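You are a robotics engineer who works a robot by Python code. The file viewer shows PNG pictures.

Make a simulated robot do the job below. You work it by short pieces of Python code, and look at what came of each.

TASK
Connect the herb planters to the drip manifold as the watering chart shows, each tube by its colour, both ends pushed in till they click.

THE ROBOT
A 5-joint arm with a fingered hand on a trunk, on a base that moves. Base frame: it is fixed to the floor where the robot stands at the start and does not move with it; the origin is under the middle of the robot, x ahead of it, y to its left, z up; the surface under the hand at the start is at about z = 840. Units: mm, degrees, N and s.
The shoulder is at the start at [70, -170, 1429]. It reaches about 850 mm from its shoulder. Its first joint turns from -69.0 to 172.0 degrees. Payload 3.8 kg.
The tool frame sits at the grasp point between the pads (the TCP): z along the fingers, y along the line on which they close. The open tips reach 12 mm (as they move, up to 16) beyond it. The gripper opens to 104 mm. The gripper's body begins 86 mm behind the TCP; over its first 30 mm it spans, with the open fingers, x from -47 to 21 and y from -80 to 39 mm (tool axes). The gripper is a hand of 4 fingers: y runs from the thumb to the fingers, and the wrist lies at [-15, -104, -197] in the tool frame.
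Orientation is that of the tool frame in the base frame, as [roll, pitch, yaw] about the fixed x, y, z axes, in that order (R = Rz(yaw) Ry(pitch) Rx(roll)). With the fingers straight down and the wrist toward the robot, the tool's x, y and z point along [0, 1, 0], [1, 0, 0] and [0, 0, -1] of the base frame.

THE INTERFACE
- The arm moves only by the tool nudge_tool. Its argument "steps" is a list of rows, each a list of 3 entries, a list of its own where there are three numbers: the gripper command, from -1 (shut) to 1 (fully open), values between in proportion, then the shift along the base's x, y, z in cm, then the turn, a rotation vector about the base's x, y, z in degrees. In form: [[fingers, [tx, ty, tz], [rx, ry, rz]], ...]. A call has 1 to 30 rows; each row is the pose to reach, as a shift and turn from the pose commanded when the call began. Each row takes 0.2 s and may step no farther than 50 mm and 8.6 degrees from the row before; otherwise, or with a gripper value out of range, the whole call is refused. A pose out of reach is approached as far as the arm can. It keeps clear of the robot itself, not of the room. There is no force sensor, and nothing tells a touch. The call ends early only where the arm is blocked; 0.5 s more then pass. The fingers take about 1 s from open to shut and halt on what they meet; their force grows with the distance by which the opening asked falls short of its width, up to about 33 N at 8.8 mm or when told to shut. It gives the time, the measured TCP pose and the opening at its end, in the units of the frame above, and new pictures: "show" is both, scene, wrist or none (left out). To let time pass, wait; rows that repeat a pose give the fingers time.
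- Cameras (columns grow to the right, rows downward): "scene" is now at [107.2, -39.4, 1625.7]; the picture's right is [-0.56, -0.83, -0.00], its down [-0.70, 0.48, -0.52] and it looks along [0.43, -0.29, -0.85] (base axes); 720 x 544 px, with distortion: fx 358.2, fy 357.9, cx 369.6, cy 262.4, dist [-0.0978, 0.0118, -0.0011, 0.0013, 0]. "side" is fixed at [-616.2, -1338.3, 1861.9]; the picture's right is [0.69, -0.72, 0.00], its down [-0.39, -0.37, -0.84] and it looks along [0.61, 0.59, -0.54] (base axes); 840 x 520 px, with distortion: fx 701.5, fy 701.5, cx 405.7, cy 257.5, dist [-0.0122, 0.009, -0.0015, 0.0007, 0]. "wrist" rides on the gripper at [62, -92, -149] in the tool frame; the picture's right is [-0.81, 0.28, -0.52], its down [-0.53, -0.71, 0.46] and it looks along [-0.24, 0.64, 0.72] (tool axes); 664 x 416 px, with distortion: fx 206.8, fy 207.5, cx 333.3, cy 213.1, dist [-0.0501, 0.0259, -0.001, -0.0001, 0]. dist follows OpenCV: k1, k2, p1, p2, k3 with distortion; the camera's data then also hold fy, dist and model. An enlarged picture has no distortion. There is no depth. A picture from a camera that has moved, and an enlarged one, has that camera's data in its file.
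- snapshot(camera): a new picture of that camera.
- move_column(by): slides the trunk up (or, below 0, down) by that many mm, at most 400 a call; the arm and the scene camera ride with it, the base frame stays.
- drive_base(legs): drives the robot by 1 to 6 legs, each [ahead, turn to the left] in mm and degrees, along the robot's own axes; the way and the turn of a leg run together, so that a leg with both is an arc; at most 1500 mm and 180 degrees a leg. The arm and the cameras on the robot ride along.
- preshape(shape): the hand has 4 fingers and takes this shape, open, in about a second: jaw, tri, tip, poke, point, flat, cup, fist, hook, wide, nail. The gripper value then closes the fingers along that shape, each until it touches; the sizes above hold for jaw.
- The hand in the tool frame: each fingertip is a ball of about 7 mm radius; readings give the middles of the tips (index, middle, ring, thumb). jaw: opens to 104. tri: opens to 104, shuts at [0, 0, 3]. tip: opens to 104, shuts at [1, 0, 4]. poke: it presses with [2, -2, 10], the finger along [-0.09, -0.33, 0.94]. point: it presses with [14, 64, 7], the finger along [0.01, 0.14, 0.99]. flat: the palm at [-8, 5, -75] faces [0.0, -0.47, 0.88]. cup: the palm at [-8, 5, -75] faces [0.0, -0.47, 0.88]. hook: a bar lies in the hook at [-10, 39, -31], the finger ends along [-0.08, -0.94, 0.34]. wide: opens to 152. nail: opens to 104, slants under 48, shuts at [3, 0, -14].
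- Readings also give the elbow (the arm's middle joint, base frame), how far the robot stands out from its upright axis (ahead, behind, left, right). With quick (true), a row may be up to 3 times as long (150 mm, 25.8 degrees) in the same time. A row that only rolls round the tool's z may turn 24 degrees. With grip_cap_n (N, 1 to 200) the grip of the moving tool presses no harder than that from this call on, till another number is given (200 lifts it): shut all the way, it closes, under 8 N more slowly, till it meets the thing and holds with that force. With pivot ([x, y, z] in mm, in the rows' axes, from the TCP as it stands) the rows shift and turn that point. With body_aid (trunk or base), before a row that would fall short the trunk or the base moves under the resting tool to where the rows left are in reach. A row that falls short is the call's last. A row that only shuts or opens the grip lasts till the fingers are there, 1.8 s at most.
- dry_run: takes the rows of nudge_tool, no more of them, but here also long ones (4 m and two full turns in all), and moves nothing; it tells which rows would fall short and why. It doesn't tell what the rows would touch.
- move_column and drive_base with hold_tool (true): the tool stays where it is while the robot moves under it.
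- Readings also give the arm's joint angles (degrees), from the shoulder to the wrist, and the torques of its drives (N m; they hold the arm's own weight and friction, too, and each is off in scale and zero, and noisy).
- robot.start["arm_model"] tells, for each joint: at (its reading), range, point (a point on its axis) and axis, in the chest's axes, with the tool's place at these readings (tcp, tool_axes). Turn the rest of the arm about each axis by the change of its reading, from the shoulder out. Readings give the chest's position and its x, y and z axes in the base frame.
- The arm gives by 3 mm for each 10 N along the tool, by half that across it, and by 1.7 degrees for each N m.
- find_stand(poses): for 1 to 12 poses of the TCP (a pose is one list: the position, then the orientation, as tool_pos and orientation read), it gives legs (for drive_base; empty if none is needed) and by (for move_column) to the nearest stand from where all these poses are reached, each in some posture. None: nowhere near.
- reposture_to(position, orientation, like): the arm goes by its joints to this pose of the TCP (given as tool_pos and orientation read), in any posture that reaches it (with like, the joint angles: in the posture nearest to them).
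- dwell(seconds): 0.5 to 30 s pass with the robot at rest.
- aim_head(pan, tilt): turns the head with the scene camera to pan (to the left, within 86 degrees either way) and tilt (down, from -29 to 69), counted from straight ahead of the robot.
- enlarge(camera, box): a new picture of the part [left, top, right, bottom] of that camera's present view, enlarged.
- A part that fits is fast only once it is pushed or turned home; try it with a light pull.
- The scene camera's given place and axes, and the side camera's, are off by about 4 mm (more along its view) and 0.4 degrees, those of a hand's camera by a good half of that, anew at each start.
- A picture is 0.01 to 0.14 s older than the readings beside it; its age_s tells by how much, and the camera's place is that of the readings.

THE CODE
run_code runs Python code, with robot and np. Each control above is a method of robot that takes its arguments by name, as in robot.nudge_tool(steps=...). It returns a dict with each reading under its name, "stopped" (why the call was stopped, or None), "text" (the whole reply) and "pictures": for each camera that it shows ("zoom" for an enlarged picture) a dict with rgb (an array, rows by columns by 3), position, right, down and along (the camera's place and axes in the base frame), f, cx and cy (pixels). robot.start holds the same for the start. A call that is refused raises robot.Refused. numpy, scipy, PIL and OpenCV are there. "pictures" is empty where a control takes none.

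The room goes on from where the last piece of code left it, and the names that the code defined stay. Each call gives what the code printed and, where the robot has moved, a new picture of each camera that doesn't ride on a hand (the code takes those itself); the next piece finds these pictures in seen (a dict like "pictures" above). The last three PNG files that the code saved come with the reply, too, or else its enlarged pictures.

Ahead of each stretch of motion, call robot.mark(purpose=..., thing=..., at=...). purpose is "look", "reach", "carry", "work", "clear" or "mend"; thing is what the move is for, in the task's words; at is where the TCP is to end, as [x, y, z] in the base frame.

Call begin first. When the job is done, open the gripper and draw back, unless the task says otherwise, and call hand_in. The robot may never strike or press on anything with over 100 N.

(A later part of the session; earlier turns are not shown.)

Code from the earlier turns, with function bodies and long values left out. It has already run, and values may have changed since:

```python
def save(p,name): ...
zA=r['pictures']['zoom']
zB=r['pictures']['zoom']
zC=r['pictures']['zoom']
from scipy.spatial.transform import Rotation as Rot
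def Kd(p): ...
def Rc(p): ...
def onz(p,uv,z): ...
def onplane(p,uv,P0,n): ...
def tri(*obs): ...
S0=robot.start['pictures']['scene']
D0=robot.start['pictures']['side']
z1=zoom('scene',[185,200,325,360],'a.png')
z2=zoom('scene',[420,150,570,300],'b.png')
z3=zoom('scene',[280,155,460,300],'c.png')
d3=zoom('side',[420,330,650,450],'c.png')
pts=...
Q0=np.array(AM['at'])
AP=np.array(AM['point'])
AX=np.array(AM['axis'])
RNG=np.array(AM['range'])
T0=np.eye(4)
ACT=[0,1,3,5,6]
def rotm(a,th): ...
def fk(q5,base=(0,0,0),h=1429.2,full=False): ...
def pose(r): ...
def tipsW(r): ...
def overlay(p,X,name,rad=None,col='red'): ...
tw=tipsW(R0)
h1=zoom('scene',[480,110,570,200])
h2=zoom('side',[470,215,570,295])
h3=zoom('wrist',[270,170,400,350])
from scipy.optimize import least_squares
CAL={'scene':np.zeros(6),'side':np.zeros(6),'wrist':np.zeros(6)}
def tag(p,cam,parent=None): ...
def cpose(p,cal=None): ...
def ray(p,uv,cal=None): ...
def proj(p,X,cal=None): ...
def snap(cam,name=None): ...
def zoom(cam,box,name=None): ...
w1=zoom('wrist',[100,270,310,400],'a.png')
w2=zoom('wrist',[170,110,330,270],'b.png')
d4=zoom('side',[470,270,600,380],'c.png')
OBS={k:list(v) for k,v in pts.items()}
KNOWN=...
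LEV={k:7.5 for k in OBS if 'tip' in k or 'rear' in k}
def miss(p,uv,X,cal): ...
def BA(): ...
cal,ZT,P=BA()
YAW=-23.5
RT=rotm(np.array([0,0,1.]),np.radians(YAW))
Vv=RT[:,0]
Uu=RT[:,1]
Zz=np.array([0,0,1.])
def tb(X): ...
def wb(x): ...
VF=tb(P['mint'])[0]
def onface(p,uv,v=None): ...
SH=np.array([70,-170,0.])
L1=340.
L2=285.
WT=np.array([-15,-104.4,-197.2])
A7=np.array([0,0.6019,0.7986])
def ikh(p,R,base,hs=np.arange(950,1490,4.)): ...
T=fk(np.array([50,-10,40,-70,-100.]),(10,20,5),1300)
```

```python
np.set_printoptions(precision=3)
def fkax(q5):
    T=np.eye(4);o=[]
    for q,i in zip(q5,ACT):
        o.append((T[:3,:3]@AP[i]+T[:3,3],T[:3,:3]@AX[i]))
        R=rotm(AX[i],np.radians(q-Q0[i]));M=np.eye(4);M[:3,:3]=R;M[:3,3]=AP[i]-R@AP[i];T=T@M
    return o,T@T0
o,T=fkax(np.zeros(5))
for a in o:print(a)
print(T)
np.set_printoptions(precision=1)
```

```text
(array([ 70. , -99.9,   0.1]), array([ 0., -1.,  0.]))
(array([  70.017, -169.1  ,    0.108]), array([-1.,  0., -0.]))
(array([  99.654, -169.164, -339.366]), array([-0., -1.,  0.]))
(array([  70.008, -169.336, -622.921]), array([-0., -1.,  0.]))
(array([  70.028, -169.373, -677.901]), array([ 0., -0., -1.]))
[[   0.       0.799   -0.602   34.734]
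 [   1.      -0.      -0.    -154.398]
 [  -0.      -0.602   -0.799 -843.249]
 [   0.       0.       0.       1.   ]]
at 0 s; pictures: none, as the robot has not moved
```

```python
SH=np.array([70,-169.2,0.1]);L1=339.47;EO=29.64;L2=285.1;OF=5.97
WT=T0[:3,:3].T@(AP[5]-T0[:3,3]);A7=T0[:3,:3].T@AX[6];A7/=np.linalg.norm(A7);print(WT,A7)
def cr(a,b): return np.stack([a[...,1]*b[...,2]-a[...,2]*b[...,1],a[...,2]*b[...,0]-a[...,0]*b[...,2],a[...,0]*b[...,1]-a[...,1]*b[...,0]],-1)
def ikh(p,R,base,hs=np.arange(1000,1487,5.)):
    Rb=rotm(Zz,np.radians(base[2]));Rl=Rb.T@R;W=Rb.T@(p+R@WT-np.array([base[0],base[1],0]))-SH
    a7=Rl@A7;out=[]
    def geo(hv,se,sa):
        Wv=np.stack([np.full_like(hv,W[0]),np.full_like(hv,W[1]),W[2]-hv],1)
        e=cr(Wv,a7);e=se*e/np.linalg.norm(e,axis=1,keepdims=True)
        a2=np.stack([-e[:,2],0*hv,e[:,0]],1);a2=sa*a2/np.linalg.norm(a2,axis=1,keepdims=True)
        d1=cr(e,a2)
        f=Wv-L1*d1+EO*a2
        return np.linalg.norm(f,axis=1)-L2,e,a2,d1,f
    if np.hypot(W[0],W[1])>630: return out
    for se in (1,-1):
      for sa in (1,-1):
        g=geo(hs,se,sa)[0]
        for i in np.where((g[:-1]*g[1:]<0)&(abs(g[:-1]-g[1:])<80))[0]:
            h=hs[i]+(hs[i+1]-hs[i])*g[i]/(g[i]-g[i+1])
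            gg,e,a2,d1,f=[x[0] for x in geo(np.array([h]),se,sa)]
            if abs(gg)>5: continue
            q1=np.degrees(np.arctan2(-a2[2],-a2[0]))
            dn=np.array([np.sin(np.radians(q1)),0,-np.cos(np.radians(q1))])
            q2=np.degrees(np.arctan2(-d1[1],d1@dn));f=f/np.linalg.norm(f)
            q4=np.degrees(np.arctan2(cr(d1,f)@e,d1@f))+OF;q6=np.degrees(np.arctan2(cr(f,a7)@e,f@a7))-OF
            ex=-Rl[:,0];q7=np.degrees(np.arctan2(cr(e,ex)@a7,e@ex))
            q=np.array([q1,q2,q4,q6,q7])
            if np.all(q>RNG[ACT,0]+2) and np.all(q<RNG[ACT,1]-2) and q4>14: out.append((round(float(h)),q))
    return out
T=fk(np.array([10,30,60,-20,40.]),(10,20,5),1300)
print(ikh(T[:3,3],T[:3,:3],(10,20,5)))
T=fk(np.array([50,-10,40,-70,-100.]),(10,20,5),1300)
print(ikh(T[:3,3],T[:3,:3],(10,20,5)))
def Rgrip(pdir,s,tau,phi=0):
    """plug axis pdir (to the tip) lies along s*x of the tool, fingers lean tau toward the tip; phi rolls about the plug"""
    pdir=np.array(pdir,float);pdir/=np.linalg.norm(pdir)
    x=s*pdir;z=-Zz-x*(-Zz@x);z/=np.linalg.norm(z);y=np.cross(z,x)
    R=np.array([x,y,z]).T@rotm(np.array([0,1.,0]),np.radians(s*tau))
    return rotm(x,np.radians(-phi))@R
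R=Rgrip([1,0,0],1,30,20);print(R.round(2));print(Rgrip([1,0,0],-1,30,20).round(2))
PL={k:(P[k+' tip'],P[k+' rear']) for k in ('blk L','org L','blu L','blk R','org R','blu R')}
SOCK={'basil':260,'mint':-366.6,'oregano':-502.1,'o1':-32.5,'o3':-120.5,'o4':-164.5}
JOB={'blk L':'o3','org L':'o1','blu L':'basil','blk R':'oregano','org R':'mint','blu R':'o4'}
for k,(t,r) in PL.items(): print(k,np.linalg.norm(t-r))
```

```text
[ -15.1 -104.4 -197.2] [0.  0.6 0.8]
[(1055, array([-53.1, 125.5, 101.6, -39.7, 148.5])), (1300, array([ 10. ,  30. ,  60.1, -20.1,  40. ]))]
[(1076, array([  61.8,  -11.6,   62.2, -103.8,  -97.3])), (1301, array([  50.1,  -10. ,   39.7,  -69.7, -100. ]))]
[[ 0.9  0.   0.5]
 [ 0.2 -0.9 -0.3]
 [ 0.5  0.3 -0.8]]
[[-0.9  0.   0.5]
 [ 0.2  0.9  0.3]
 [-0.5  0.3 -0.8]]
blk L 45.90235649503768
org L 45.70703675777717
blu L 44.63813946073002
blk R 44.95935172509015
org R 45.15287901315785
blu R 44.94753781155895
at 0 s; pictures: none, as the robot has not moved
```

```python
def baseT(v,u,th): 
    w=wb([v,u,0]);return (w[0],w[1],th+YAW)
def plugC(k):
    t,r=PL[k];d=(t-r);d[2]=0;d/=np.linalg.norm(d);c=t-d*33;c[2]=848;return c,d
def table(basepos,heads,s,tau,ks=JOB,phis=(-30,-15,0,15,30,45)):
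    for k in ks:
        c,d=plugC(k)
        print('==',k,JOB[k],'s',s)
        for th in heads:
            b=baseT(*basepos,th)
            pk=[(h,q.round().astype(int).tolist()) for h,q in ikh(c,Rgrip(d,s,tau),b)]
            ins=[(ph,h,int(q[1])) for ph in phis for h,q in ikh(wb([660,SOCK[JOB[k]],880]),Rgrip(Vv,s,tau,ph),b)]
            if pk or ins: print(th,'pick',pk,'ins',ins)
import time;t=time.time()
table((140,60),range(-45,61,15),1,30)
print(time.time()-t)
```

```text
== blk L o3 s 1
15 pick [] ins [(-30, 1427, 17)]
30 pick [] ins [(-15, 1336, 36)]
45 pick [] ins [(-15, 1447, 38), (0, 1337, 46)]
== org L o1 s 1
30 pick [] ins [(-30, 1387, 23)]
45 pick [] ins [(-15, 1359, 36)]
== blu L basil s 1
45 pick [(1319, [-47, 23, 130, -37, 66])] ins []
== blk R oregano s 1
0 pick [] ins [(0, 1353, 38), (15, 1147, 53)]
15 pick [] ins [(0, 1433, 45), (15, 1285, 65), (30, 1195, 81), (45, 1135, 93)]
30 pick [] ins [(0, 1466, 48), (15, 1347, 66)]
45 pick [] ins [(0, 1469, 45)]
60 pick [] ins [(-15, 1384, 46)]
== org R mint s 1
0 pick [] ins [(-15, 1452, 24), (0, 1159, 38)]
15 pick [] ins [(0, 1340, 48), (15, 1201, 62)]
30 pick [] ins [(0, 1414, 52), (15, 1319, 64), (30, 1241, 74)]
60 pick [] ins [(-30, 1464, 44), (-15, 1455, 47), (0, 1456, 45)]
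== blu R o4 s 1
0 pick [] ins [(-30, 1275, 10)]
15 pick [(1366, [22, 40, 34, -93, 168])] ins []
30 pick [] ins [(-15, 1396, 37)]
45 pick [] ins [(-15, 1477, 39), (0, 1376, 47)]
0.4252312183380127
at 0 s; pictures: none, as the robot has not moved
```

```python
table((140,60),range(-45,61,15),-1,30)
```

```text
== blk L o3 s -1
-15 pick [] ins [(-30, 1366, -15)]
15 pick [] ins [(-15, 1198, 126), (0, 1188, 110), (15, 1177, 96), (30, 1159, 85), (45, 1137, 75)]
30 pick [] ins [(-15, 1315, 95), (0, 1328, 80), (15, 1327, 71), (30, 1313, 64), (45, 1294, 57)]
45 pick [] ins [(-15, 1412, 66), (0, 1432, 57), (15, 1429, 52), (30, 1411, 47), (45, 1384, 44)]
60 pick [(1131, [-41, 121, 127, 19, 19])] ins [(-30, 1463, 54)]
== org L o1 s -1
0 pick [] ins [(-30, 1443, -10)]
15 pick [] ins [(0, 1026, 134), (15, 1030, 115), (30, 1036, 98), (45, 1037, 82)]
30 pick [] ins [(-15, 1247, 115), (0, 1258, 92), (15, 1272, 77), (30, 1273, 66), (45, 1264, 57)]
45 pick [] ins [(-15, 1350, 79), (0, 1389, 62), (15, 1406, 53), (30, 1404, 47), (45, 1391, 41)]
60 pick [(1237, [-58, 109, 117, 22, 0])] ins [(-15, 1476, 48)]
== blu L basil s -1
45 pick [(1217, [-63, 131, 123, 28, -16])] ins []
60 pick [] ins [(-30, 1457, 15), (0, 1196, 112), (15, 1240, 65), (30, 1375, 34), (45, 1419, 26)]
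== blk R oregano s -1
0 pick [(1201, [-47, 93, 135, -60, 64]), (1334, [-27, 40, 114, -48, 8])] ins [(-30, 1200, 123), (-15, 1094, 120)]
15 pick [] ins [(-30, 1284, 101), (-15, 1227, 98), (0, 1106, 99)]
30 pick [] ins [(-30, 1330, 80), (-15, 1273, 79)]
45 pick [] ins [(-30, 1345, 63)]
== org R mint s -1
-15 pick [(1169, [-42, 106, 129, -32, 55])] ins []
0 pick [(1342, [-42, 59, 107, -21, 18])] ins [(-30, 1225, 131), (-15, 1168, 123), (0, 1072, 118)]
15 pick [] ins [(-30, 1316, 107), (-15, 1296, 99), (0, 1257, 94), (15, 1201, 90), (30, 1132, 86), (45, 1067, 81)]
30 pick [] ins [(-30, 1378, 83), (-15, 1369, 78), (0, 1337, 74), (15, 1285, 72), (30, 1218, 71)]
45 pick [] ins [(-30, 1430, 63), (-15, 1416, 60), (0, 1371, 58)]
60 pick [] ins [(-30, 1468, 46), (-15, 1423, 46)]
== blu R o4 s -1
-30 pick [] ins [(-30, 1451, -20)]
-15 pick [(1132, [-51, 134, 102, -21, 97])] ins []
0 pick [(1227, [-50, 101, 98, -26, 75])] ins []
15 pick [(1393, [-31, 57, 70, -13, 38])] ins [(-30, 1259, 136), (-15, 1235, 118), (0, 1225, 103), (15, 1208, 93), (30, 1183, 83), (45, 1156, 74)]
30 pick [] ins [(-15, 1341, 88), (0, 1348, 77), (15, 1340, 70), (30, 1320, 64), (45, 1296, 58)]
45 pick [] ins [(-30, 1397, 76), (-15, 1431, 63), (0, 1441, 56), (15, 1429, 52), (30, 1403, 49), (45, 1366, 46)]
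60 pick [] ins [(15, 1477, 39)]
at 0 s; pictures: none, as the robot has not moved
```

```python
def ikgrid(p,R,bxy,ths,hs,margin=5):
    """solutions (heading rel. table, h, q) on zero crossings of the grid"""
    TH,H=np.meshgrid(ths,hs,indexing='ij')
    Ww=p+R@WT-np.array([bxy[0],bxy[1],0]);aw=R@A7;xw=-R[:,0]
    def loc(v,th):
        c,s=np.cos(np.radians(th+YAW)),np.sin(np.radians(th+YAW))
        return np.stack([c*v[0]+s*v[1],-s*v[0]+c*v[1],v[2]+0*c],-1)
    def geo(th,h,se,sa):
        Wv=loc(Ww,th)-SH;Wv[...,2]-=h;a7=loc(aw,th)
        e=cr(Wv,a7);e=se*e/np.linalg.norm(e,axis=-1,keepdims=True)
        a2=np.stack([-e[...,2],0*h,e[...,0]],-1);a2=sa*a2/np.linalg.norm(a2,axis=-1,keepdims=True)
        d1=cr(e,a2);f=Wv-L1*d1+EO*a2
        return np.linalg.norm(f,axis=-1)-L2,e,a2,d1,f,a7
    out=[]
    for se in (1,-1):
      for sa in (1,-1):
        g=geo(TH,H,se,sa)[0]
        m=(g[:-1]*g[1:]<0);w=(g[:-1]/(g[:-1]-g[1:]+1e-12))[m];t1=TH[:-1][m]+w*(ths[1]-ths[0]);h1=H[:-1][m]
        m=(g[:,:-1]*g[:,1:]<0);w=(g[:,:-1]/(g[:,:-1]-g[:,1:]+1e-12))[m];t2=TH[:,:-1][m];h2=H[:,:-1][m]+w*(hs[1]-hs[0])
        t=np.r_[t1,t2];h=np.r_[h1,h2]
        if not len(t):continue
        gg,e,a2,d1,f,a7=geo(t,h,se,sa);dot=lambda a,b:(a*b).sum(-1)
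        q1=np.arctan2(-a2[:,2],-a2[:,0]);dn=np.stack([np.sin(q1),0*q1,-np.cos(q1)],-1)
        q2=np.arctan2(-d1[:,1],dot(d1,dn));f=f/np.linalg.norm(f,axis=-1,keepdims=True)
        q4=np.arctan2(dot(cr(d1,f),e),dot(d1,f));q6=np.arctan2(dot(cr(f,a7),e),dot(f,a7))
        ex=loc(xw,t);q7=np.arctan2(dot(cr(e,ex),a7),dot(e,ex))
        q=np.degrees(np.stack([q1,q2,q4,q6,q7],-1))+[0,0,OF,-OF,0]
        ok=(abs(gg)<25)&np.all(q>RNG[ACT,0]+margin,1)&np.all(q<RNG[ACT,1]-margin,1)&(q[:,2]>22)
        out.append(np.c_[t,h,q][ok])
    return np.concatenate(out) if out else np.zeros((0,7))
THS=np.arange(-70,100,2.);HS=np.arange(1160,1487,20.)
def summ(a):
    if not len(a):return '-'
    s=''
    for nm,m in (('flat',a[:,3]<20),('out',a[:,3]>=20)):
        b=a[m]
        if len(b): s+=f" {nm}: th {b[:,0].min():.0f}..{b[:,0].max():.0f} h {b[:,1].min():.0f}..{b[:,1].max():.0f}"
    return s
t=time.time()
US=np.arange(-600,401,100);VS=[-100,0,100,200]
for s in (1,-1):
  for k in JOB:
    c,d=plugC(k);print('==',k,s)
    for v in VS:
        row=''
        for u in US:
            b=wb([v,u,0]);cell=''
            for tau in (15,30,45):
                pk=len(ikgrid(c,Rgrip(d,s,tau),b,THS,HS))>0
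                ins=any(len(ikgrid(wb([660,SOCK[JOB[k]],880]),Rgrip(Vv,s,tau,ph*s),b,THS,HS))>0 for ph in (-15,0,20,40))
                cell+='B' if pk and ins else 'p' if pk else 'i' if ins else '.'
            row+=cell+' '
        print(v,'\t',row)
print(US,time.time()-t)
print(Rgrip([1,0,0],1,30,30)@A7,Rgrip([1,0,0],-1,30,30)@A7)
```

```text
== blk L 1
-100 	 ... .ii iii BBB BBB BBB BBB BBB BBB BBB BBB 
0 	 .i. ii. ii. BBB BBB BBB BBi BBB BBB BBB BBB 
100 	 i.. i.i i.i i.i Bpi BBi Bii iiB iBB iBB BBB 
200 	 ... ... i.. i.i iii iii ii. iip iBB BBB BBB 
== org L 1
-100 	 ... ... .BB BBB BBB BBB BBB BBB BBB BBB BBB 
0 	 ... ii. iBp BBp BBB BBB BBB BBB BBB BBB BBB 
100 	 ... i.. i.i Bpi BpB BBi BiB iBB iBB BBB BBB 
200 	 i.. i.. ... i.. i.i iii iiB iip iiB BBB BBB 
== blu L 1
-100 	 ... pp. ppp ppp ppp pBB BBB BBB BBB BBB BBB 
0 	 .pp ppp ppp ppp BBp BBp BBp BBB BBB BBB BBB 
100 	 ... .pp ppp ppp B.p ipB ipB BpB BBB BBB BBB 
200 	 ... ... ... i.. i.p .pp ipB BpB BBB BBB BBp 
== blk R 1
-100 	 iii iii iii iii iii iiB Bii .pi ... ... ... 
0 	 iii iii Bii BBB iBB iBB iiB Bii pBi .pp ... 
100 	 i.i Bii iBB BBB iBB iBB iiB BiB Bii pp. .pp 
200 	 iii BBi iip ii. iii iiB iBB BiB BiB BBi ppp 
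== org R 1
-100 	 iii iii iBi iiB iiB BiB BBi BBi pBB ..p ... 
0 	 iii BBB iBB iBB iBB iiB BiB BBi BBB BBB ..p 
100 	 Bpi ipB iii iii iBB iiB BiB BiB BBi BBB iBB 
200 	 Bpi i.i iii iii iBp iBB BiB BiB BBB BBB BBB 
== blu R 1
-100 	 ... iii iii iii iii iii iii iii iii iii .ii 
0 	 ii. ii. iii iiB iiB Bii iBi iii iii iii iii 
100 	 i.. i.i BpB ipB iiB BiB Bii BBi iiB iii iii 
200 	 B.. .pp i.i ipB iBB iiB Bip BBi BBB iii iii 
== blk L -1
-100 	 .ii iii iii iii iii iBB BBB BBB .BB .pB ... 
0 	 iii iii iii iii iBB BBB BBB BBB BBB pBB .pB 
100 	 iii iii iii iii BBB BBB BBB BBB BBB BBB .BB 
200 	 iii iii iii iii BBB BBB BBB BBB BBB BBB iBB 
== org L -1
-100 	 ... .ii iii iii iii iBB iBB iBB .BB .iB ..i 
0 	 ..i iii iii iii BBB BBB BBB BBB BBB iBB .ii 
100 	 iii iii iii iBB BBB BBB BBB BBB BBB iBB iBB 
200 	 iii iii iii BBB BBB BBB BBB BBB BBB iBB iiB 
== blu L -1
-100 	 ... ... ... ... .BB iBB iiB iii iii iii iii 
0 	 ... ... ..i pBB BBB BBB iBB iBB iii iii iii 
100 	 ... ... .ii BBB BBB BBB BBB iBB iBB iii Bii 
200 	 ... .i. .i. BBB BBB BBB BBB iBB iii iBi Bii 
== blk R -1
-100 	 BBB BBB BBB BBB pBB ppB ppp ppp ppp .pp ... 
0 	 BBi BBB BBB BBB BBB pBB pBB ppB ppp ppp .pp 
100 	 Bii BBi iBi iii iii Bii pBi pBB ppp ppp ppp 
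200 	 iii iii iii iii iii Bii BBB pBB ppB ppp ppp 
== org R -1
-100 	 BBB BBB BBB BBB BBB pBB pBB ppB ppp ..p ... 
0 	 BBi BBB Bii Bii BBi BBB BBB pBB ppB ppp ... 
100 	 Bii iii iii Bii BBi BBB BBB BBB pBB ppB ..p 
200 	 iii iii iii Bii BBB BBB BBB BBB BBB ppB .pp 
== blu R -1
-100 	 BBB BBB BBB BBB BBB BBB BBB .BB .ii ..i ... 
0 	 BBB BBB BBB BBB BBB BBB BBB BBB iBB .ii ..i 
100 	 BBB BBB BBB BBB BBB BBB BBB BBB BBB iiB .ii 
200 	 iii iii iii iii Bii BBi BBB BBB BBB iBB iii 
[-600 -500 -400 -300 -200 -100    0  100  200  300  400] 13.70220422744751
[ 0.4 -0.9 -0.3] [ 0.4  0.9 -0.3]
at 0 s; pictures: none, as the robot has not moved
```

```python
def show(a,n=5):
    if not len(a):return '-'
    o=''
    for nm,m in (('flat',a[:,3]<20),('out',a[:,3]>=20)):
        b=a[m]
        if not len(b):continue
        b=b[np.argsort(b[:,1] if nm=='flat' else b[:,0])]
        idx=np.unique(np.linspace(0,len(b)-1,3).astype(int))
        o+=' | '+nm+' '+' '.join('(%d,%d:%s)'%(r[0],r[1],','.join(str(int(x)) for x in r[2:])) for r in b[idx])
    return o
for bp in ((100,100),):
  b=wb([*bp,0]);print('BASE',bp)
  for s in (1,-1):
    for k in JOB:
        c,d=plugC(k);print('==',k,s)
        for tau in (20,35):
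            print(' tau',tau,'pick',show(ikgrid(c,Rgrip(d,s,tau),b,THS,HS)))
        for ph in (-40,-20,0,20):
            print('   ins',ph,show(ikgrid(wb([660,SOCK[JOB[k]],880]),Rgrip(Vv,s,28,ph),b,THS,HS)))
```

```text
BASE (100, 100)
== blk L 1
 tau 20 pick -
 tau 35 pick -
   ins -40  | flat (-12,1200:29,-4,99,-107,96) (-13,1340:22,-4,81,-81,95) (-15,1480:28,-5,41,-48,93)
   ins -20  | out (11,1240:10,23,114,-106,114) (18,1368:-1,26,99,-83,125) (28,1480:-8,29,79,-62,138)
   ins 0  | out (32,1271:-12,45,117,-108,140) (40,1360:-23,45,104,-93,153) (50,1440:-30,43,89,-79,165)
   ins 20  | out (54,1336:-35,51,103,-108,164) (54,1340:-35,51,102,-107,164) (56,1360:-37,49,98,-104,166)
== org L 1
 tau 20 pick -
 tau 35 pick  | flat (20,1296:-14,-15,117,-54,28) (25,1360:-16,-7,106,-41,39) (26,1480:-9,-3,75,-16,44)
   ins -40  | flat (1,1260:13,1,109,-100,109) (1,1280:13,1,106,-97,109) (2,1300:15,1,100,-93,109)
   ins -20  | out (24,1260:3,27,118,-109,130) (31,1380:-9,29,103,-87,142) (41,1480:-15,30,85,-68,154)
   ins 0  | out (45,1320:-18,43,113,-109,154) (50,1366:-23,42,105,-101,160) (56,1423:-27,40,95,-91,166)
   ins 20 -
== blu L 1
 tau 20 pick  | flat (44,1438:-36,19,104,-27,55) (44,1440:-36,19,104,-27,54) (44,1480:-33,16,94,-20,52) | out (42,1280:-44,39,137,-52,74) (42,1340:-42,29,126,-43,64) (43,1420:-38,20,109,-30,56)
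 tau 35 pick  | out (37,1240:-48,53,138,-35,94) (44,1342:-47,36,118,-20,81) (51,1480:-38,22,84,2,72)
   ins -40  | flat (46,1260:10,16,114,-109,153) (50,1380:1,17,98,-86,160) (56,1480:-1,19,79,-66,166)
   ins -20  | out (63,1340:0,28,102,-109,165) (64,1350:0,28,101,-108,166) (64,1360:-1,28,100,-106,166)
   ins 0 -
   ins 20 -
== blk R 1
 tau 20 pick -
 tau 35 pick -
   ins -40 -
   ins -20 -
   ins 0  | out (-10,1160:39,31,73,-77,76) (-2,1320:26,35,55,-52,89) (10,1421:22,41,25,-27,100)
   ins 20  | out (6,1160:4,60,88,-74,106) (23,1300:-27,66,70,-57,144) (66,1320:160,133,37,-13,-21)
== org R 1
 tau 20 pick  | out (5,1360:2,33,81,-109,154) (9,1420:1,31,68,-98,158) (13,1480:4,30,49,-84,161)
 tau 35 pick -
   ins -40  | out (78,1261:124,141,22,-75,36) (79,1160:122,140,39,-93,40) (80,1180:123,141,37,-90,39)
   ins -20  | flat (-19,1160:43,10,80,-95,78) (-18,1320:33,11,64,-70,81) (-13,1440:36,13,32,-42,84)
   ins 0  | out (0,1160:22,36,100,-96,93) (13,1360:-3,44,80,-65,120) (36,1480:-20,46,50,-38,149)
   ins 20  | out (14,1160:-6,63,108,-96,121) (26,1280:-30,65,95,-83,147) (42,1368:-44,59,78,-70,166)
== blu R 1
 tau 20 pick  | out (12,1220:38,49,36,-107,147) (13,1240:38,49,30,-103,148) (15,1260:39,49,23,-97,148)
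 tau 35 pick  | out (14,1220:24,50,50,-109,161) (16,1260:24,49,41,-102,163) (20,1300:26,48,27,-91,165)
   ins -40  | flat (-19,1180:35,-6,93,-107,91) (-20,1320:26,-7,77,-83,89) (-24,1462:33,-8,36,-49,87) | out (69,1480:-59,44,59,0,-143)
   ins -20  | out (5,1220:16,20,111,-106,106) (10,1360:3,23,96,-81,116) (20,1480:-2,26,75,-58,128)
   ins 0  | out (24,1240:-5,45,117,-108,130) (36,1367:-23,46,101,-87,151) (50,1462:-32,43,81,-70,166)
   ins 20  | out (45,1300:-33,56,108,-108,158) (48,1320:-35,54,104,-105,161) (53,1360:-39,51,97,-99,166)
== blk L -1
 tau 20 pick  | out (57,1160:-47,127,116,30,22) (60,1200:-53,122,114,27,17) (66,1248:-60,114,110,25,12)
 tau 35 pick  | out (55,1160:-46,115,119,25,6) (62,1220:-54,105,115,23,-1) (70,1280:-60,92,108,24,-9)
   ins -40  | flat (-3,1480:25,-1,48,-52,-110)
   ins -20  | out (10,1160:-45,140,111,1,52) (33,1340:-60,96,101,-7,27) (61,1480:-54,53,68,8,7)
   ins 0  | out (13,1160:-38,115,106,16,43) (33,1340:-50,80,89,17,20) (59,1480:-44,47,47,41,7)
   ins 20  | out (16,1160:-32,95,96,35,40) (34,1327:-42,69,74,44,21) (72,1386:159,137,27,-108,-164)
== org L -1
 tau 20 pick  | out (47,1160:-49,131,113,37,15) (50,1192:-54,127,111,34,12) (54,1230:-59,122,108,32,8)
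 tau 35 pick  | out (47,1160:-47,119,115,34,1) (52,1212:-55,111,111,32,-4) (58,1255:-60,103,107,31,-10)
   ins -40  | flat (11,1240:20,3,108,-107,-97) (12,1355:12,4,94,-85,-95) (13,1480:12,4,69,-60,-93)
   ins -20  | out (20,1198:-50,138,117,-12,58) (41,1340:-60,95,108,-18,33) (65,1480:-53,53,78,-3,10)
   ins 0  | out (20,1160:-37,116,115,3,48) (38,1335:-49,79,100,4,23) (58,1480:-44,49,65,23,8)
   ins 20  | out (21,1160:-32,94,108,19,42) (38,1340:-41,65,85,30,20) (62,1480:-30,40,29,64,9)
== blu L -1
 tau 20 pick -
 tau 35 pick  | out (34,1160:-55,137,116,45,-18) (35,1180:-58,135,115,43,-20) (36,1185:-59,135,115,43,-20)
   ins -40  | flat (51,1260:17,16,104,-108,-59) (54,1360:10,17,93,-90,-54) (59,1480:7,18,71,-66,-48)
   ins -20  | flat (31,1180:29,-4,107,-107,-70) (30,1340:17,-5,90,-78,-73) (26,1480:22,-7,53,-47,-76) | out (90,1420:-60,68,96,-30,49) (94,1446:-57,60,90,-27,44) (97,1480:-52,52,82,-23,37)
   ins 0  | out (50,1160:-41,124,125,-28,77) (64,1300:-44,80,115,-29,43) (76,1480:-32,43,80,-9,13)
   ins 20  | out (50,1160:-28,86,125,-21,49) (58,1320:-31,55,104,-8,22) (68,1480:-22,35,67,17,7)
== blk R -1
 tau 20 pick  | out (-11,1160:-48,131,120,-31,100) (6,1281:-49,85,112,-33,67) (18,1480:-29,41,71,-11,29)
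 tau 35 pick  | flat (-34,1160:18,-8,113,-83,-60) (-39,1260:12,-14,98,-63,-68) (-10,1480:0,15,66,-19,-29) | out (-8,1428:-6,20,83,-30,-22) (0,1340:-19,38,104,-44,1) (4,1260:-34,65,119,-53,33)
   ins -40 -
   ins -20 -
   ins 0 -
   ins 20 -
== org R -1
 tau 20 pick  | out (-14,1160:-43,117,112,-8,72) (3,1320:-48,78,97,-6,46) (23,1480:-37,45,55,16,27)
 tau 35 pick  | out (-12,1160:-40,104,121,-28,52) (0,1300:-38,66,106,-22,22) (9,1480:-24,38,64,3,-1)
   ins -40  | out (68,1412:-60,46,29,32,1) (70,1410:-59,44,25,35,1)
   ins -20  | out (2,1160:-52,126,75,37,31) (22,1298:-60,96,66,32,17) (72,1180:129,130,39,-109,-166)
   ins 0  | out (13,1160:-46,104,58,62,29) (24,1238:-50,89,48,64,22) (40,1279:-50,71,25,77,16)
   ins 20 -
== blu R -1
 tau 20 pick  | out (-5,1160:-52,119,81,0,95) (22,1333:-46,71,58,7,68) (61,1160:142,128,52,-87,-102)
 tau 35 pick  | out (-5,1160:-53,121,91,-21,88) (16,1330:-35,67,70,-15,45) (64,1160:153,128,66,-81,-117)
   ins -40  | flat (-9,1200:33,-4,96,-107,-115) (-10,1340:25,-4,78,-82,-116) (-12,1480:34,-5,32,-45,-118)
   ins -20  | out (7,1160:-45,138,106,7,48) (30,1340:-60,96,96,-1,24) (60,1480:-54,52,60,16,5)
   ins 0  | out (11,1160:-39,114,100,23,40) (34,1353:-51,77,80,26,18) (64,1472:-40,44,25,58,6)
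   ins 20  | out (15,1160:-33,95,89,43,39) (32,1313:-42,71,68,51,22) (68,1356:155,134,23,-109,-163)
at 0 s; pictures: none, as the robot has not moved
```

```python
LEAN=np.degrees(np.arctan2(88.3,245.4));print(LEAN)
def Rchart(tau,extra=0,flip=False):
    a=np.radians(LEAN+extra);y=wb([np.cos(a),0,-np.sin(a)]);z=wb([-np.sin(a),0,-np.cos(a)])
    if flip:y=-y
    return np.array([np.cross(y,z),y,z]).T@rotm(np.array([0,1.,0]),np.radians(tau))
CP=np.array([630.5,-92,1063]);CQ=CP+[183,-29,0]
HS2=np.arange(1200,1487,10.)
for bp in ((100,44),(150,65),(200,87),(150,0),(200,0),(150,150),(200,200),(100,200),(200,-100),(100,-100),(100,-200)):
    b=wb([*bp,0]);print('BASE',bp)
    for tau in (-40,-20,0,20,40):
        A=ikgrid(wb(CP),Rchart(tau),b,THS,HS2);B=ikgrid(wb(CQ),Rchart(tau),b,THS,HS2)
        if len(A) and len(B):
            best=None
            for a in A:
                for c in B:
                    d=abs(a[0]-c[0])
                    if best is None or d<best[0]:best=(d,a,c)
            print('  tau',tau,'dth %.1f'%best[0],best[1].round(),best[2].round(),summ(A),'//',summ(B))
        else: print('  tau',tau,summ(A),'//',summ(B))
```

```text
19.789781392703343
BASE (100, 44)
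  tau -40 - //  out: th 39..43 h 1320..1480
  tau -20 dth 0.9 [  24. 1480.   10.   22.  107. -107.   12.] [  25. 1380.   46.   27.   66.  -98.   -2.]  out: th 23..24 h 1470..1480 //  out: th 25..26 h 1290..1480
  tau 0 - //  flat: th -2..-2 h 1266..1300
  tau 20 dth 69.4 [  22. 1450.  -60.  129.  108.   -8.  163.] [  92. 1220.  117.  119.   41. -110.  -22.]  out: th 18..22 h 1420..1450 //  out: th 92..96 h 1220..1370
  tau 40 dth 4.8 [  32. 1480.  -53.   91.  100.    4.  147.] [  37. 1350.  -49.  106.   64.   38.  167.]  out: th 16..32 h 1339..1480 //  out: th 37..85 h 1270..1480
BASE (150, 65)
  tau -40 - //  out: th 35..38 h 1370..1480
  tau -20 dth 0.2 [  21. 1480.    4.   22.  117. -109.   12.] [  21. 1480.   33.   23.   71.  -90.    1.]  out: th 21..21 h 1480..1480 //  out: th 20..21 h 1350..1480
  tau 0 - //  flat: th -6..-5 h 1200..1290
  tau 20 dth 3.8 [  19. 1460.  -61.  125.  115.  -14.  156.] [  23. 1380.  -60.  132.   77.   23.  167.]  out: th 10..19 h 1390..1460 //  out: th 23..24 h 1380..1390
  tau 40 dth 1.3 [  26. 1480.  -54.   91.  107.    1.  143.] [  28. 1340.  -47.  112.   76.   32.  166.]  out: th 8..26 h 1310..1480 //  out: th 28..88 h 1340..1480
BASE (200, 87)
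  tau -40 - //  out: th 31..34 h 1400..1480
  tau -20 dth 1.7 [  18. 1480.   -3.   22.  125. -110.   12.] [  17. 1480.   26.   21.   83.  -95.   -0.]  out: th 18..18 h 1480..1480 //  out: th 15..17 h 1390..1480
  tau 0 - //  flat: th -8..-8 h 1290..1320
  tau 20 dth 0.0 [  14. 1456.  -60.  124.  121.  -18.  151.] [  14. 1353.  -55.  139.   86.   20.  167.]  out: th 5..15 h 1390..1460 //  out: th 14..22 h 1350..1424
  tau 40 dth 0.0 [  20. 1476.  -56.   92.  112.   -1.  139.] [  20. 1332.  -46.  116.   86.   28.  165.]  out: th 1..21 h 1280..1480 //  out: th 18..88 h 1310..1480
BASE (150, 0)
  tau -40 - //  out: th 41..44 h 1400..1480
  tau -20 - //  out: th 26..27 h 1370..1480
  tau 0  flat: th 10..10 h 1460..1480 // -
  tau 20  out: th 22..24 h 1440..1450 // -
  tau 40 dth 1.6 [  32. 1480.  -54.   88.  113.   -9.  145.] [  34. 1380.  -49.  108.   82.   21.  166.]  out: th 17..32 h 1350..1480 //  out: th 34..96 h 1370..1480
BASE (200, 0)
  tau -40 - //  out: th 41..43 h 1450..1480
  tau -20 - //  out: th 25..26 h 1420..1480
  tau 0  flat: th 11..11 h 1480..1480 // -
  tau 20  out: th 20..22 h 1430..1442 // -
  tau 40 dth 0.0 [  28. 1469.  -55.   88.  122.  -16.  141.] [  28. 1379.  -48.  111.   94.   14.  166.]  out: th 13..30 h 1340..1480 //  out: th 27..98 h 1370..1480
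BASE (150, 150)
  tau -40 dth 0.0 [  28. 1479.  -11.   40.  118. -106.   16.] [  28. 1417.   23.   40.   83.  -96.   -5.]  out: th 27..28 h 1460..1480 //  out: th 27..30 h 1310..1480
  tau -20 dth 2.7 [   9. 1480.    9.   19.  110. -104.   -1.] [  12. 1370.   45.   22.   72. -100.  -11.]  flat: th 8..9 h 1448..1480 //  out: th 12..13 h 1300..1480
  tau 0 dth 109.5 [ -13. 1430.   28.   -4.   98. -109.  -12.] [  96. 1200.  104.  132.   39. -106.  -38.]  flat: th -14..-13 h 1430..1480 //  out: th 96..98 h 1200..1221
  tau 20 dth 0.0 [  12. 1456.  -60.  124.  106.   -2.  149.] [  12. 1257.  -53.  141.   64.   45.  167.]  out: th 2..13 h 1367..1460 //  out: th 12..87 h 1257..1380
  tau 40 dth 0.6 [  21. 1480.  -55.   93.   96.   15.  140.] [  22. 1270.  -45.  117.   64.   49.  166.]  out: th 0..21 h 1250..1480 //  out: th 22..75 h 1270..1466
BASE (200, 200)
  tau -40 dth 0.0 [  20. 1466.  -14.   40.  125. -105.   12.] [  20. 1403.   21.   38.   92.  -99.   -9.]  out: th 18..21 h 1440..1480 //  out: th 19..23 h 1330..1480
  tau -20 dth 3.5 [   0. 1480.    7.   16.  114. -103.   -9.] [   4. 1360.   43.   19.   80. -104.  -17.]  flat: th -1..0 h 1450..1480 //  flat: th 4..5 h 1320..1480
  tau 0 dth 117.2 [ -22. 1440.   25.   -7.  100. -109.  -20.] [  95. 1210.  108.  137.   45. -109.  -45.]  flat: th -23..-22 h 1440..1480 //  out: th 95..98 h 1210..1251
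  tau 20 dth 0.0 [   6. 1465.  -61.  122.  107.   -0.  141.] [   6. 1268.  -52.  141.   70.   42.  162.]  out: th -6..6 h 1360..1465 //  out: th 6..85 h 1260..1410
  tau 40 dth 0.0 [  12. 1468.  -56.   98.   97.   18.  137.] [  12. 1213.  -41.  124.   67.   54.  167.]  out: th -8..14 h 1200..1480 //  out: th 12..72 h 1213..1480
BASE (100, 200)
  tau -40 dth 4.2 [  23. 1480.    0.   38.  105.  -98.    5.] [  27. 1330.   39.   43.   70.  -95.  -17.]  out: th 19..23 h 1410..1480 //  out: th 27..30 h 1200..1480
  tau -20 dth 8.4 [   4. 1480.   20.   17.   94.  -97.   -9.] [  12. 1380.   56.   25.   46.  -85.  -16.]  flat: th 2..4 h 1400..1480 //  out: th 12..18 h 1200..1480
  tau 0 dth 94.2 [ -20. 1380.   44.   -6.   79. -107.  -16.] [  75. 1200.  100.  109.   25.  -97.  -36.]  flat: th -20..-20 h 1360..1480 //  out: th 75..76 h 1200..1214
  tau 20 dth 8.9 [  12. 1440.  -60.  124.   91.   13.  149.] [  21. 1200.  -60.  131.   31.   70.  164.]  out: th 2..12 h 1340..1440 //  out: th 21..23 h 1200..1240
  tau 40  out: th 3..80 h 1230..1480 // -
BASE (200, -100)
  tau -40 - //  out: th 52..52 h 1480..1480
  tau -20 - //  out: th 36..37 h 1450..1480
  tau 0 - //  flat: th 17..17 h 1390..1480
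  tau 20  flat: th 5..6 h 1440..1480 // -
  tau 40 dth 0.0 [  40. 1458.  -53.   82.  131.  -31.  145.] [  40. 1424.  -50.  103.   99.    0.  167.]  out: th 32..43 h 1390..1480 //  out: th 40..48 h 1424..1480
BASE (100, -100)
  tau -40 - //  out: th 53..55 h 1380..1480
  tau -20 - //  out: th 38..39 h 1340..1480
  tau 0 dth 5.0 [  23. 1460.   19.    7.  106. -108.   22.] [  18. 1230.   69.    9.   58. -110.   11.]  flat: th 23..23 h 1460..1480 //  flat: th 17..18 h 1230..1480
  tau 20  flat: th -1..1 h 1390..1480 // -
  tau 40 dth 7.8 [  45. 1480.  -52.   87.  111.  -15.  154.] [  53. 1440.  -51.   93.   72.   20.  167.]  out: th 22..45 h 1220..1480 //  out: th 53..60 h 1440..1480
BASE (100, -200)
  tau -40 - //  out: th 63..65 h 1390..1480
  tau -20 - //  out: th 48..49 h 1350..1480
  tau 0 dth 6.9 [  36. 1460.   19.   10.  105. -109.   34.] [  29. 1260.   64.   13.   61. -109.   19.]  flat: th 36..37 h 1460..1480 //  flat: th 28..29 h 1260..1480
  tau 20  flat: th 16..17 h 1390..1480 // -
  tau 40 dth 0.2 [  36. 1310.  -41.  134.  126.  -20. -164.] [  37. 1200.  -40.  137.   83.   24. -161.]  out: th 34..57 h 1270..1480 //  out: th 37..40 h 1200..1270
at 0 s; pictures: none, as the robot has not moved
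```

```python
for tau in (-30,-25,-20,-15,-10,-5,0,5):
    A=ikgrid(wb(CP),Rchart(tau),(0,0),np.arange(-20,40,1.),np.arange(1300,1487,20.),margin=3)
    A=A[A[:,3]<60];A=A[np.argsort(A[:,1])]
    print(tau,[tuple(r.round().astype(int).tolist()) for r in A[::3]])
# chest size from the side view
d6=zoom('side',[30,0,290,200],'a.png')
pts3=[[x,y,1429+z] for x in (-100,100) for y in (-100,100) for z in (-200,100)]
overlay(d6,np.array(pts3+[[70,-169,1429]]),'a.png');print(np.c_[pts3,proj(d6,np.array(pts3))])
```

```text
-30 [(37, 1420, 22, 33, 94, -111, 11), (38, 1460, 19, 32, 90, -105, 13)]
-25 [(33, 1420, 25, 29, 92, -110, 10), (34, 1460, 22, 28, 89, -104, 12)]
-20 [(28, 1400, 31, 24, 92, -112, 8), (29, 1449, 26, 24, 88, -104, 10)]
-15 [(24, 1400, 34, 20, 90, -110, 8), (24, 1440, 30, 19, 86, -104, 9)]
-10 [(19, 1380, 38, 14, 88, -111, 7), (19, 1440, 33, 14, 83, -102, 8)]
-5 [(14, 1360, 43, 9, 85, -112, 6), (14, 1420, 38, 9, 81, -103, 7), (14, 1460, 35, 8, 78, -96, 8)]
0 [(8, 1340, 47, 3, 81, -111, 6), (8, 1400, 42, 3, 77, -103, 6), (8, 1460, 38, 3, 72, -93, 7)]
5 [(1, 1320, 52, -4, 76, -110, 7), (1, 1380, 47, -4, 73, -102, 6), (1, 1440, 43, -4, 68, -93, 6), (1, 1480, 41, -4, 63, -86, 6)]
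[[-100.  -100.  1229.   364.   511. ]
 [-100.  -100.  1529.   270.6  112.4]
 [-100.   100.  1229.   244.4  434.1]
 [-100.   100.  1529.   145.    61.4]
 [ 100.  -100.  1229.   588.4  430.1]
 [ 100.  -100.  1529.   530.3   57.9]
 [ 100.   100.  1229.   461.4  364.8]
 [ 100.   100.  1529.   394.1   15.6]]
at 0 s; pictures: a.png
```

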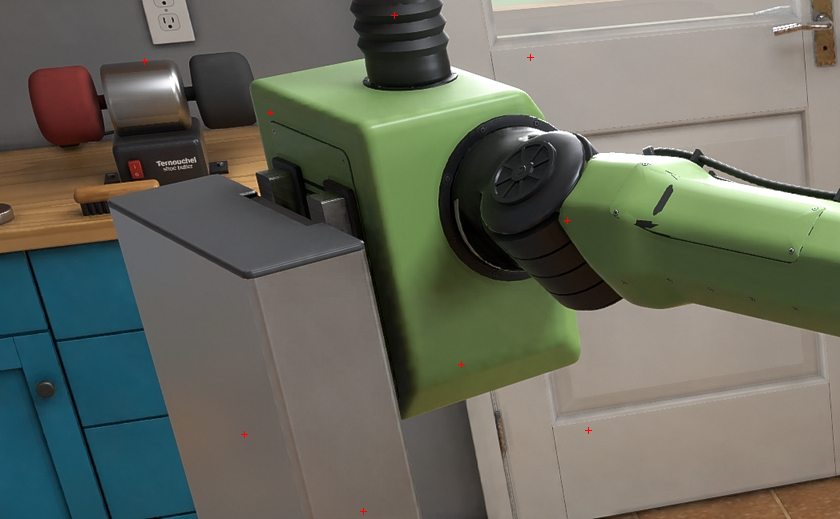

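```python
print('rib',tb(onplane(zB,(243,170),Uu*-195,Uu)),tb(onplane(zB,(274,346),Uu*-195,Uu)),tb(onplane(zB,(270,318),Uu*-195,Uu)))
for k,(p,uv,v) in {'oreg top':(d4,(622,50),740),'oreg2':(d4,(690,132),790)}.items():print(k,onface(p,uv,v))
ST=dict(robot.start)   # last readings
def upd(r):
    global ST
    ST=r
    LOG.append({k:r[k] for k in r if k not in('pictures','text')})
    if r.get('stopped'):print('STOPPED',r['stopped'])
    return r
LOG=[]
def curq(): return np.array(ST['joint angles'])[ACT]
def curbase():
    c=ST['chest position'];a=ST['chest axes'][0];return (c[0],c[1],np.degrees(np.arctan2(a[1],a[0]))),c[2]
BOX={'table':([435,-590,810],[863,346,840]),'plR':([682,-575,840],[822,-294,955]),'plL':([682,53,840],[822,331,955]),'man':([682,-240,840],[724,-2,925]),
     'plantsR':([705,-560,955],[815,-310,1040]),'plantsL':([705,70,955],[815,315,1040])}
CH=np.array([550.6,-92.3,840.])  # chart: middle of its front foot edge
def spheres(T,js,w):
    a=w/2
    H=np.array([[-15,-104,-197,50],[-13,-65,-145,45],[-12,-25,-110,35],[-12,10,-90,33],[62,-92,-149,28],[8,25,-80,13],[6,a*.6+32,-42,11],[3,a+7,3,7],[0,-55,-100,18],[0,-a*.6-30,-48,12],[0,-a-7,3,7],[-30,a*.6+32,-42,11]],float)
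    X=H[:,:3]@T[:3,:3].T+T[:3,3];r=H[:,3]
    E,W=js[2],js[3];S=js[1]
    X=np.r_[X,[E+(W-E)*t for t in (0,.25,.5,.75)],[S+(E-S)*t for t in (.3,.6)]];r=np.r_[r,[62,55,52,48,60,60]]
    return X,r
def clear(q,base,h,w=40,chart=True,skip=()):
    T,js=fk(q,base,h,True);X,r=spheres(T,js,w);X=tb(X);o={}
    for k,(lo,hi) in BOX.items():
        if k in skip:continue
        d=np.linalg.norm(np.maximum(np.maximum(np.array(lo)-X,X-np.array(hi)),0),axis=1)-r;o[k]=(round(d.min()),int(d.argmin()))
    if chart:
        a=np.radians(LEAN);Y=X-CH;L=np.c_[Y[:,0]*np.cos(a)-Y[:,2]*np.sin(a),Y[:,1],Y[:,0]*np.sin(a)+Y[:,2]*np.cos(a)]
        d=np.linalg.norm(np.maximum(np.maximum(np.array([0,-160,0])-L,L-np.array([4,160,263])),0),axis=1)-r;o['chart']=(round(d.min()),int(d.argmin()))
    return o
def minclear(qs,base,h,**kw):
    o={}
    for q in qs:
        for k,v in clear(q,base,h,**kw).items():
            if k not in o or v[0]<o[k][0]:o[k]=v
    return o
def solve(res,q0,reg=1e-3):
    s=least_squares(lambda q:np.r_[res(q),reg*(q-q0)],np.clip(q0,RNG[ACT,0]+1.01,RNG[ACT,1]-1.01),bounds=(RNG[ACT,0]+1,RNG[ACT,1]-1))
    return s.x,np.linalg.norm(res(s.x))
def ik_axis(p,atool,aw,base,h,q0,ptool=np.zeros(3)):
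    def res(q):
        T=fk(q,base,h);return np.r_[T[:3,3]+T[:3,:3]@ptool-p,200*(T[:3,:3]@atool-aw)]
    return solve(res,np.array(q0,float))
from scipy.interpolate import CubicSpline,PchipInterpolator
def timepath(qs,base,h,vmax=38,wmax=7.0,ease=True,nmin=1):
    """resample a dense joint path into rows"""
    Ts=[fk(q,base,h) for q in qs]
    ds=[max(np.linalg.norm(b[:3,3]-a[:3,3])/vmax,np.degrees(Rot.from_matrix(b[:3,:3]@a[:3,:3].T).magnitude())/wmax,np.abs(q1-q0).max()/10) for a,b,q0,q1 in zip(Ts,Ts[1:],qs,qs[1:])]
    s=np.r_[0,np.cumsum(ds)];tot=s[-1]
    n=max(nmin,int(np.ceil(tot+(1.7 if ease and tot>1 else 0))))
    w=np.ones(n)
    if ease and n>=3:
        w[0]=.5;w[-1]=.3
        if n>=5:w[-2]=.7;w[1]=.85
    t=np.cumsum(w)/w.sum()*tot
    return np.array([[np.interp(x,s,np.array(qs)[:,j]) for j in range(5)] for x in t])
def jpath(*way,n=120):
    way=np.array(way,float);d=np.r_[0,np.cumsum(np.linalg.norm(np.diff(way,axis=0),axis=1))]
    if len(way)==2: return np.linspace(way[0],way[1],n)
    return PchipInterpolator(d,way)(np.linspace(0,d[-1],n))
def rows_from(Ts,Tref,g):
    g=np.broadcast_to(g,len(Ts))
    return [[float(gi),((T[:3,3]-Tref[:3,3])/10).round(3).tolist(),np.degrees(Rot.from_matrix(T[:3,:3]@Tref[:3,:3].T).as_rotvec()).round(3).tolist()] for T,gi in zip(Ts,g)]
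n_ch=Rchart(0)[:,1];z_ch=Rchart(0)[:,2]
CP=wb([639,-92.3,1087.4])+n_ch*1.5+z_ch*30;print(tb(CP))
b=(0.2,0.7,8+YAW)
qg,e=ik_axis(CP,np.array([0,1.,0]),n_ch,b,1355,[46,3,80,-109,6]);print(qg,e,fk(qg,b,1355)[:3,:3].round(2))
way=jpath(curq(),qg)
for q in way[::12]:print(q,tb(fk(q,b,1429)[:3,3]),clear(q,b,1429,w=80))
rq=timepath(way,(0.2,0.7,0),1429.2);print(len(rq))
print(robot.dry_run(steps=rows_from([fk(q,(0.2,0.7,0),1429.2) for q in rq],pose(ST),1))['text'])
```

```text
rib [ 639.6 -195.   959.5] [ 663.  -195.   842.9] [ 659.7 -195.   862. ]
oreg top [ 740.  -511.7 1059.1]
oreg2 [ 790.  -504.7  997.2]
[ 630.3  -92.3 1058.7]
[  45.2    2.8   80.8 -108.9    6.2] 6.037727639060212e-07 [[ 0.4  0.9 -0.3]
 [ 0.9 -0.4  0.1]
 [-0.  -0.3 -0.9]]
[-53.  100.6  62.5  27.5 100.6] [ 493.7 -578.6 1073.5] {'table': (224, 10), 'plR': (176, 7), 'plL': (641, 6), 'man': (380, 7), 'plantsR': (161, 7), 'plantsL': (647, 6), 'chart': (316, 6)}
[-43.1  90.7  64.3  13.7  91.1] [ 501.1 -624.3 1073. ] {'table': (217, 10), 'plR': (181, 7), 'plL': (679, 4), 'man': (425, 7), 'plantsR': (166, 7), 'plantsL': (681, 4), 'chart': (362, 6)}
[-33.2  80.9  66.2  -0.   81.6] [ 500.8 -653.4 1060. ] {'table': (204, 10), 'plR': (189, 7), 'plL': (666, 4), 'man': (453, 4), 'plantsR': (182, 7), 'plantsL': (671, 4), 'chart': (362, 4)}
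[-23.3  71.   68.  -13.8  72. ] [ 499.9 -659.3 1034.4] {'table': (177, 10), 'plR': (185, 7), 'plL': (634, 4), 'man': (415, 4), 'plantsR': (184, 6), 'plantsL': (644, 4), 'chart': (331, 4)}
[-13.4  61.2  69.9 -27.5  62.5] [ 505.7 -637.5 1001.2] {'table': (138, 10), 'plR': (160, 7), 'plL': (584, 4), 'man': (361, 4), 'plantsR': (165, 6), 'plantsL': (597, 4), 'chart': (280, 4)}
[ -3.5  51.3  71.7 -41.3  53. ] [ 522.6 -586.5  969.9] {'table': (107, 10), 'plR': (119, 7), 'plL': (517, 4), 'man': (294, 4), 'plantsR': (130, 6), 'plantsL': (531, 4), 'chart': (211, 4)}
[  6.4  41.4  73.6 -55.   43.5] [ 550.6 -508.6  951.9] {'table': (95, 10), 'plR': (82, 6), 'plL': (437, 4), 'man': (225, 4), 'plantsR': (94, 6), 'plantsL': (449, 4), 'chart': (131, 4)}
[ 16.3  31.6  75.4 -68.8  34. ] [ 584.5 -409.9  957.3] {'table': (107, 7), 'plR': (49, 6), 'plL': (355, 4), 'man': (183, 4), 'plantsR': (55, 6), 'plantsL': (358, 4), 'chart': (57, 4)}
[ 26.2  21.7  77.3 -82.5  24.4] [ 615.4 -299.4  991.6] {'table': (134, 7), 'plR': (29, 7), 'plL': (294, 4), 'man': (92, 7), 'plantsR': (18, 6), 'plantsL': (277, 4), 'chart': (17, 2)}
[ 36.1  11.9  79.1 -96.3  14.9] [ 633.1 -187.5 1054.8] {'table': (192, 7), 'plR': (122, 7), 'plL': (256, 7), 'man': (107, 7), 'plantsR': (81, 11), 'plantsL': (241, 4), 'chart': (24, 3)}
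26
every row is in reach
fingertips at the last pose, as now bent (base frame): [[665.0, -181.0, 1111.0], [663.0, -198.0, 1110.0], [662.0, -215.0, 1114.0], [556.0, -171.0, 1152.0]]
at 0 s; pictures: scene, side
```

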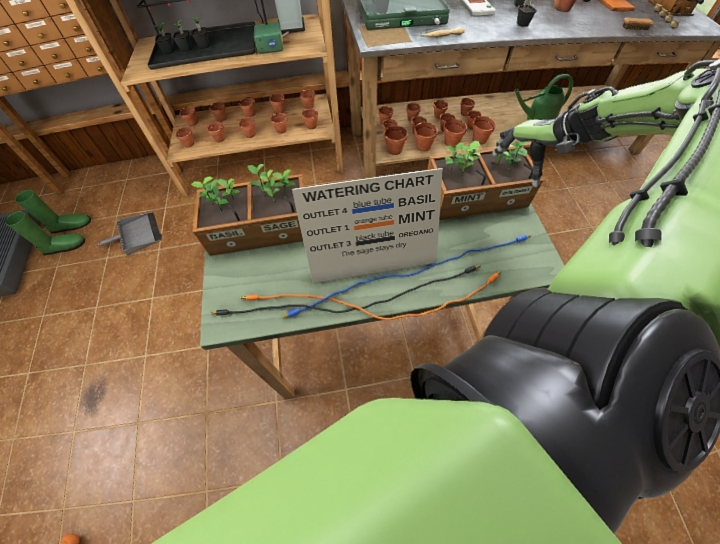

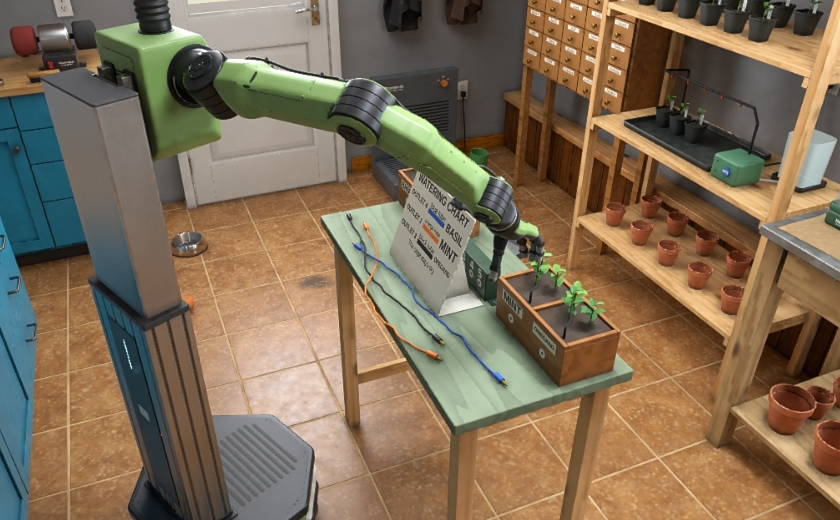

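```python
def boxd(X,lo,hi):
    D=np.maximum(np.array(lo)-X,X-np.array(hi));return np.linalg.norm(np.maximum(D,0),axis=1)+np.minimum(D.max(1),0)
def dists(T,js,w,chart=True):
    X,r=spheres(T,js,w);X=tb(X)
    D=[boxd(X,lo,hi)-r for lo,hi in BOX.values()]
    if chart:
        a=np.radians(LEAN);Y=X-CH;L=np.c_[Y[:,0]*np.cos(a)-Y[:,2]*np.sin(a),Y[:,1],Y[:,0]*np.sin(a)+Y[:,2]*np.cos(a)]
        D.append(boxd(L,[0,-160,0],[4,160,263])-r)
    return np.array(D)
def optpath(qa,qb,base,h,w=40,margin=40,N=22,K=3,via=None,chart=True,wj=2.0):
    t=np.linspace(0,1,N);B=np.array([np.sin(np.pi*(k+1)*t) for k in range(K)]).T
    qa=np.array(qa,float);qb=np.array(qb,float)
    Da=dists(*fk(qa,base,h,True),w,chart);Db=dists(*fk(qb,base,h,True),w,chart)
    def f(c):
        Q=qa+np.outer(t,qb-qa)+B@c.reshape(K,5);F=[fk(q,base,h,True) for q in Q]
        p=np.array([T[:3,3] for T,_ in F]);Rm=np.array([T[:3,:3].ravel() for T,_ in F])
        r=[np.diff(p,axis=0).ravel(),wj*np.diff(Q,axis=0).ravel(),100*np.diff(Rm,axis=0).ravel()]
        for ti,(T,js) in zip(t,F):
            m=np.minimum(margin,np.minimum(Da+ti*300,Db+(1-ti)*300))
            r.append(3*np.maximum(m-dists(T,js,w,chart),0).max(0))
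        r.append(20*np.maximum(np.maximum(RNG[ACT,0]+3-Q,Q-RNG[ACT,1]+3),0).ravel())
        if via is not None: r.append(via(t,F))
        return np.concatenate(r)
    c=least_squares(f,np.zeros(K*5),max_nfev=40).x
    t2=np.linspace(0,1,120);B2=np.array([np.sin(np.pi*(k+1)*t2) for k in range(K)]).T
    return qa+np.outer(t2,qb-qa)+B2@c.reshape(K,5)
t=time.time()
way=optpath(curq(),qg,b,1429,w=80,margin=45);print(time.time()-t)
for q in way[::10]:print(q,tb(fk(q,b,1429)[:3,3]),clear(q,b,1429,w=80)['chart'])
print(minclear(way,b,1429,w=80))
rq=timepath(way,(0.2,0.7,0),1429.2);print(len(rq))
print(robot.dry_run(steps=rows_from([fk(q,(0.2,0.7,0),1429.2) for q in rq],pose(ST),1))['text'])
```

```text
3.456447124481201
[-53.  100.6  62.5  27.5 100.6] [ 493.7 -578.6 1073.5] (316, 6)
[-44.4  93.8  72.8  15.   93.5] [ 514.  -546.6 1067.3] (282, 6)
[-36.2  86.3  82.5   2.6  85.8] [ 534.6 -508.3 1067.2] (244, 6)
[-28.3  77.4  91.1  -9.7  77.1] [ 551.7 -468.9 1069.5] (205, 6)
[-20.6  67.3  98.2 -22.1  67.3] [ 565.8 -430.4 1072.6] (169, 6)
[-12.7  56.4 103.8 -34.7  56.5] [ 579.4 -392.2 1077.3] (135, 6)
[ -4.1  45.5 107.4 -47.5  45.5] [ 594.3 -353.2 1085.3] (100, 7)
[  5.1  35.3 109.  -60.4  35. ] [ 610.4 -312.1 1096.9] (66, 7)
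[ 14.6  26.3 108.  -72.8  25.7] [ 625.6 -268.7 1110. ] (44, 7)
[ 23.7  18.8 104.3 -84.   18.3] [ 637.4 -223.9 1120.9] (45, 10)
[ 31.9  12.6  97.9 -93.8  12.8] [ 642.9 -178.8 1126.7] (49, 10)
[  39.2    7.2   89.5 -102.1    8.9] [ 640.3 -133.5 1128.6] (46, 7)
{'table': (201, 10), 'plR': (147, 7), 'plL': (206, 7), 'man': (182, 7), 'plantsR': (82, 7), 'plantsL': (171, 7), 'chart': (34, 7)}
18
every row is in reach
fingertips at the last pose, as now bent (base frame): [[665.0, -181.0, 1111.0], [663.0, -198.0, 1110.0], [662.0, -215.0, 1114.0], [556.0, -171.0, 1152.0]]
at 0 s; pictures: scene, side
```

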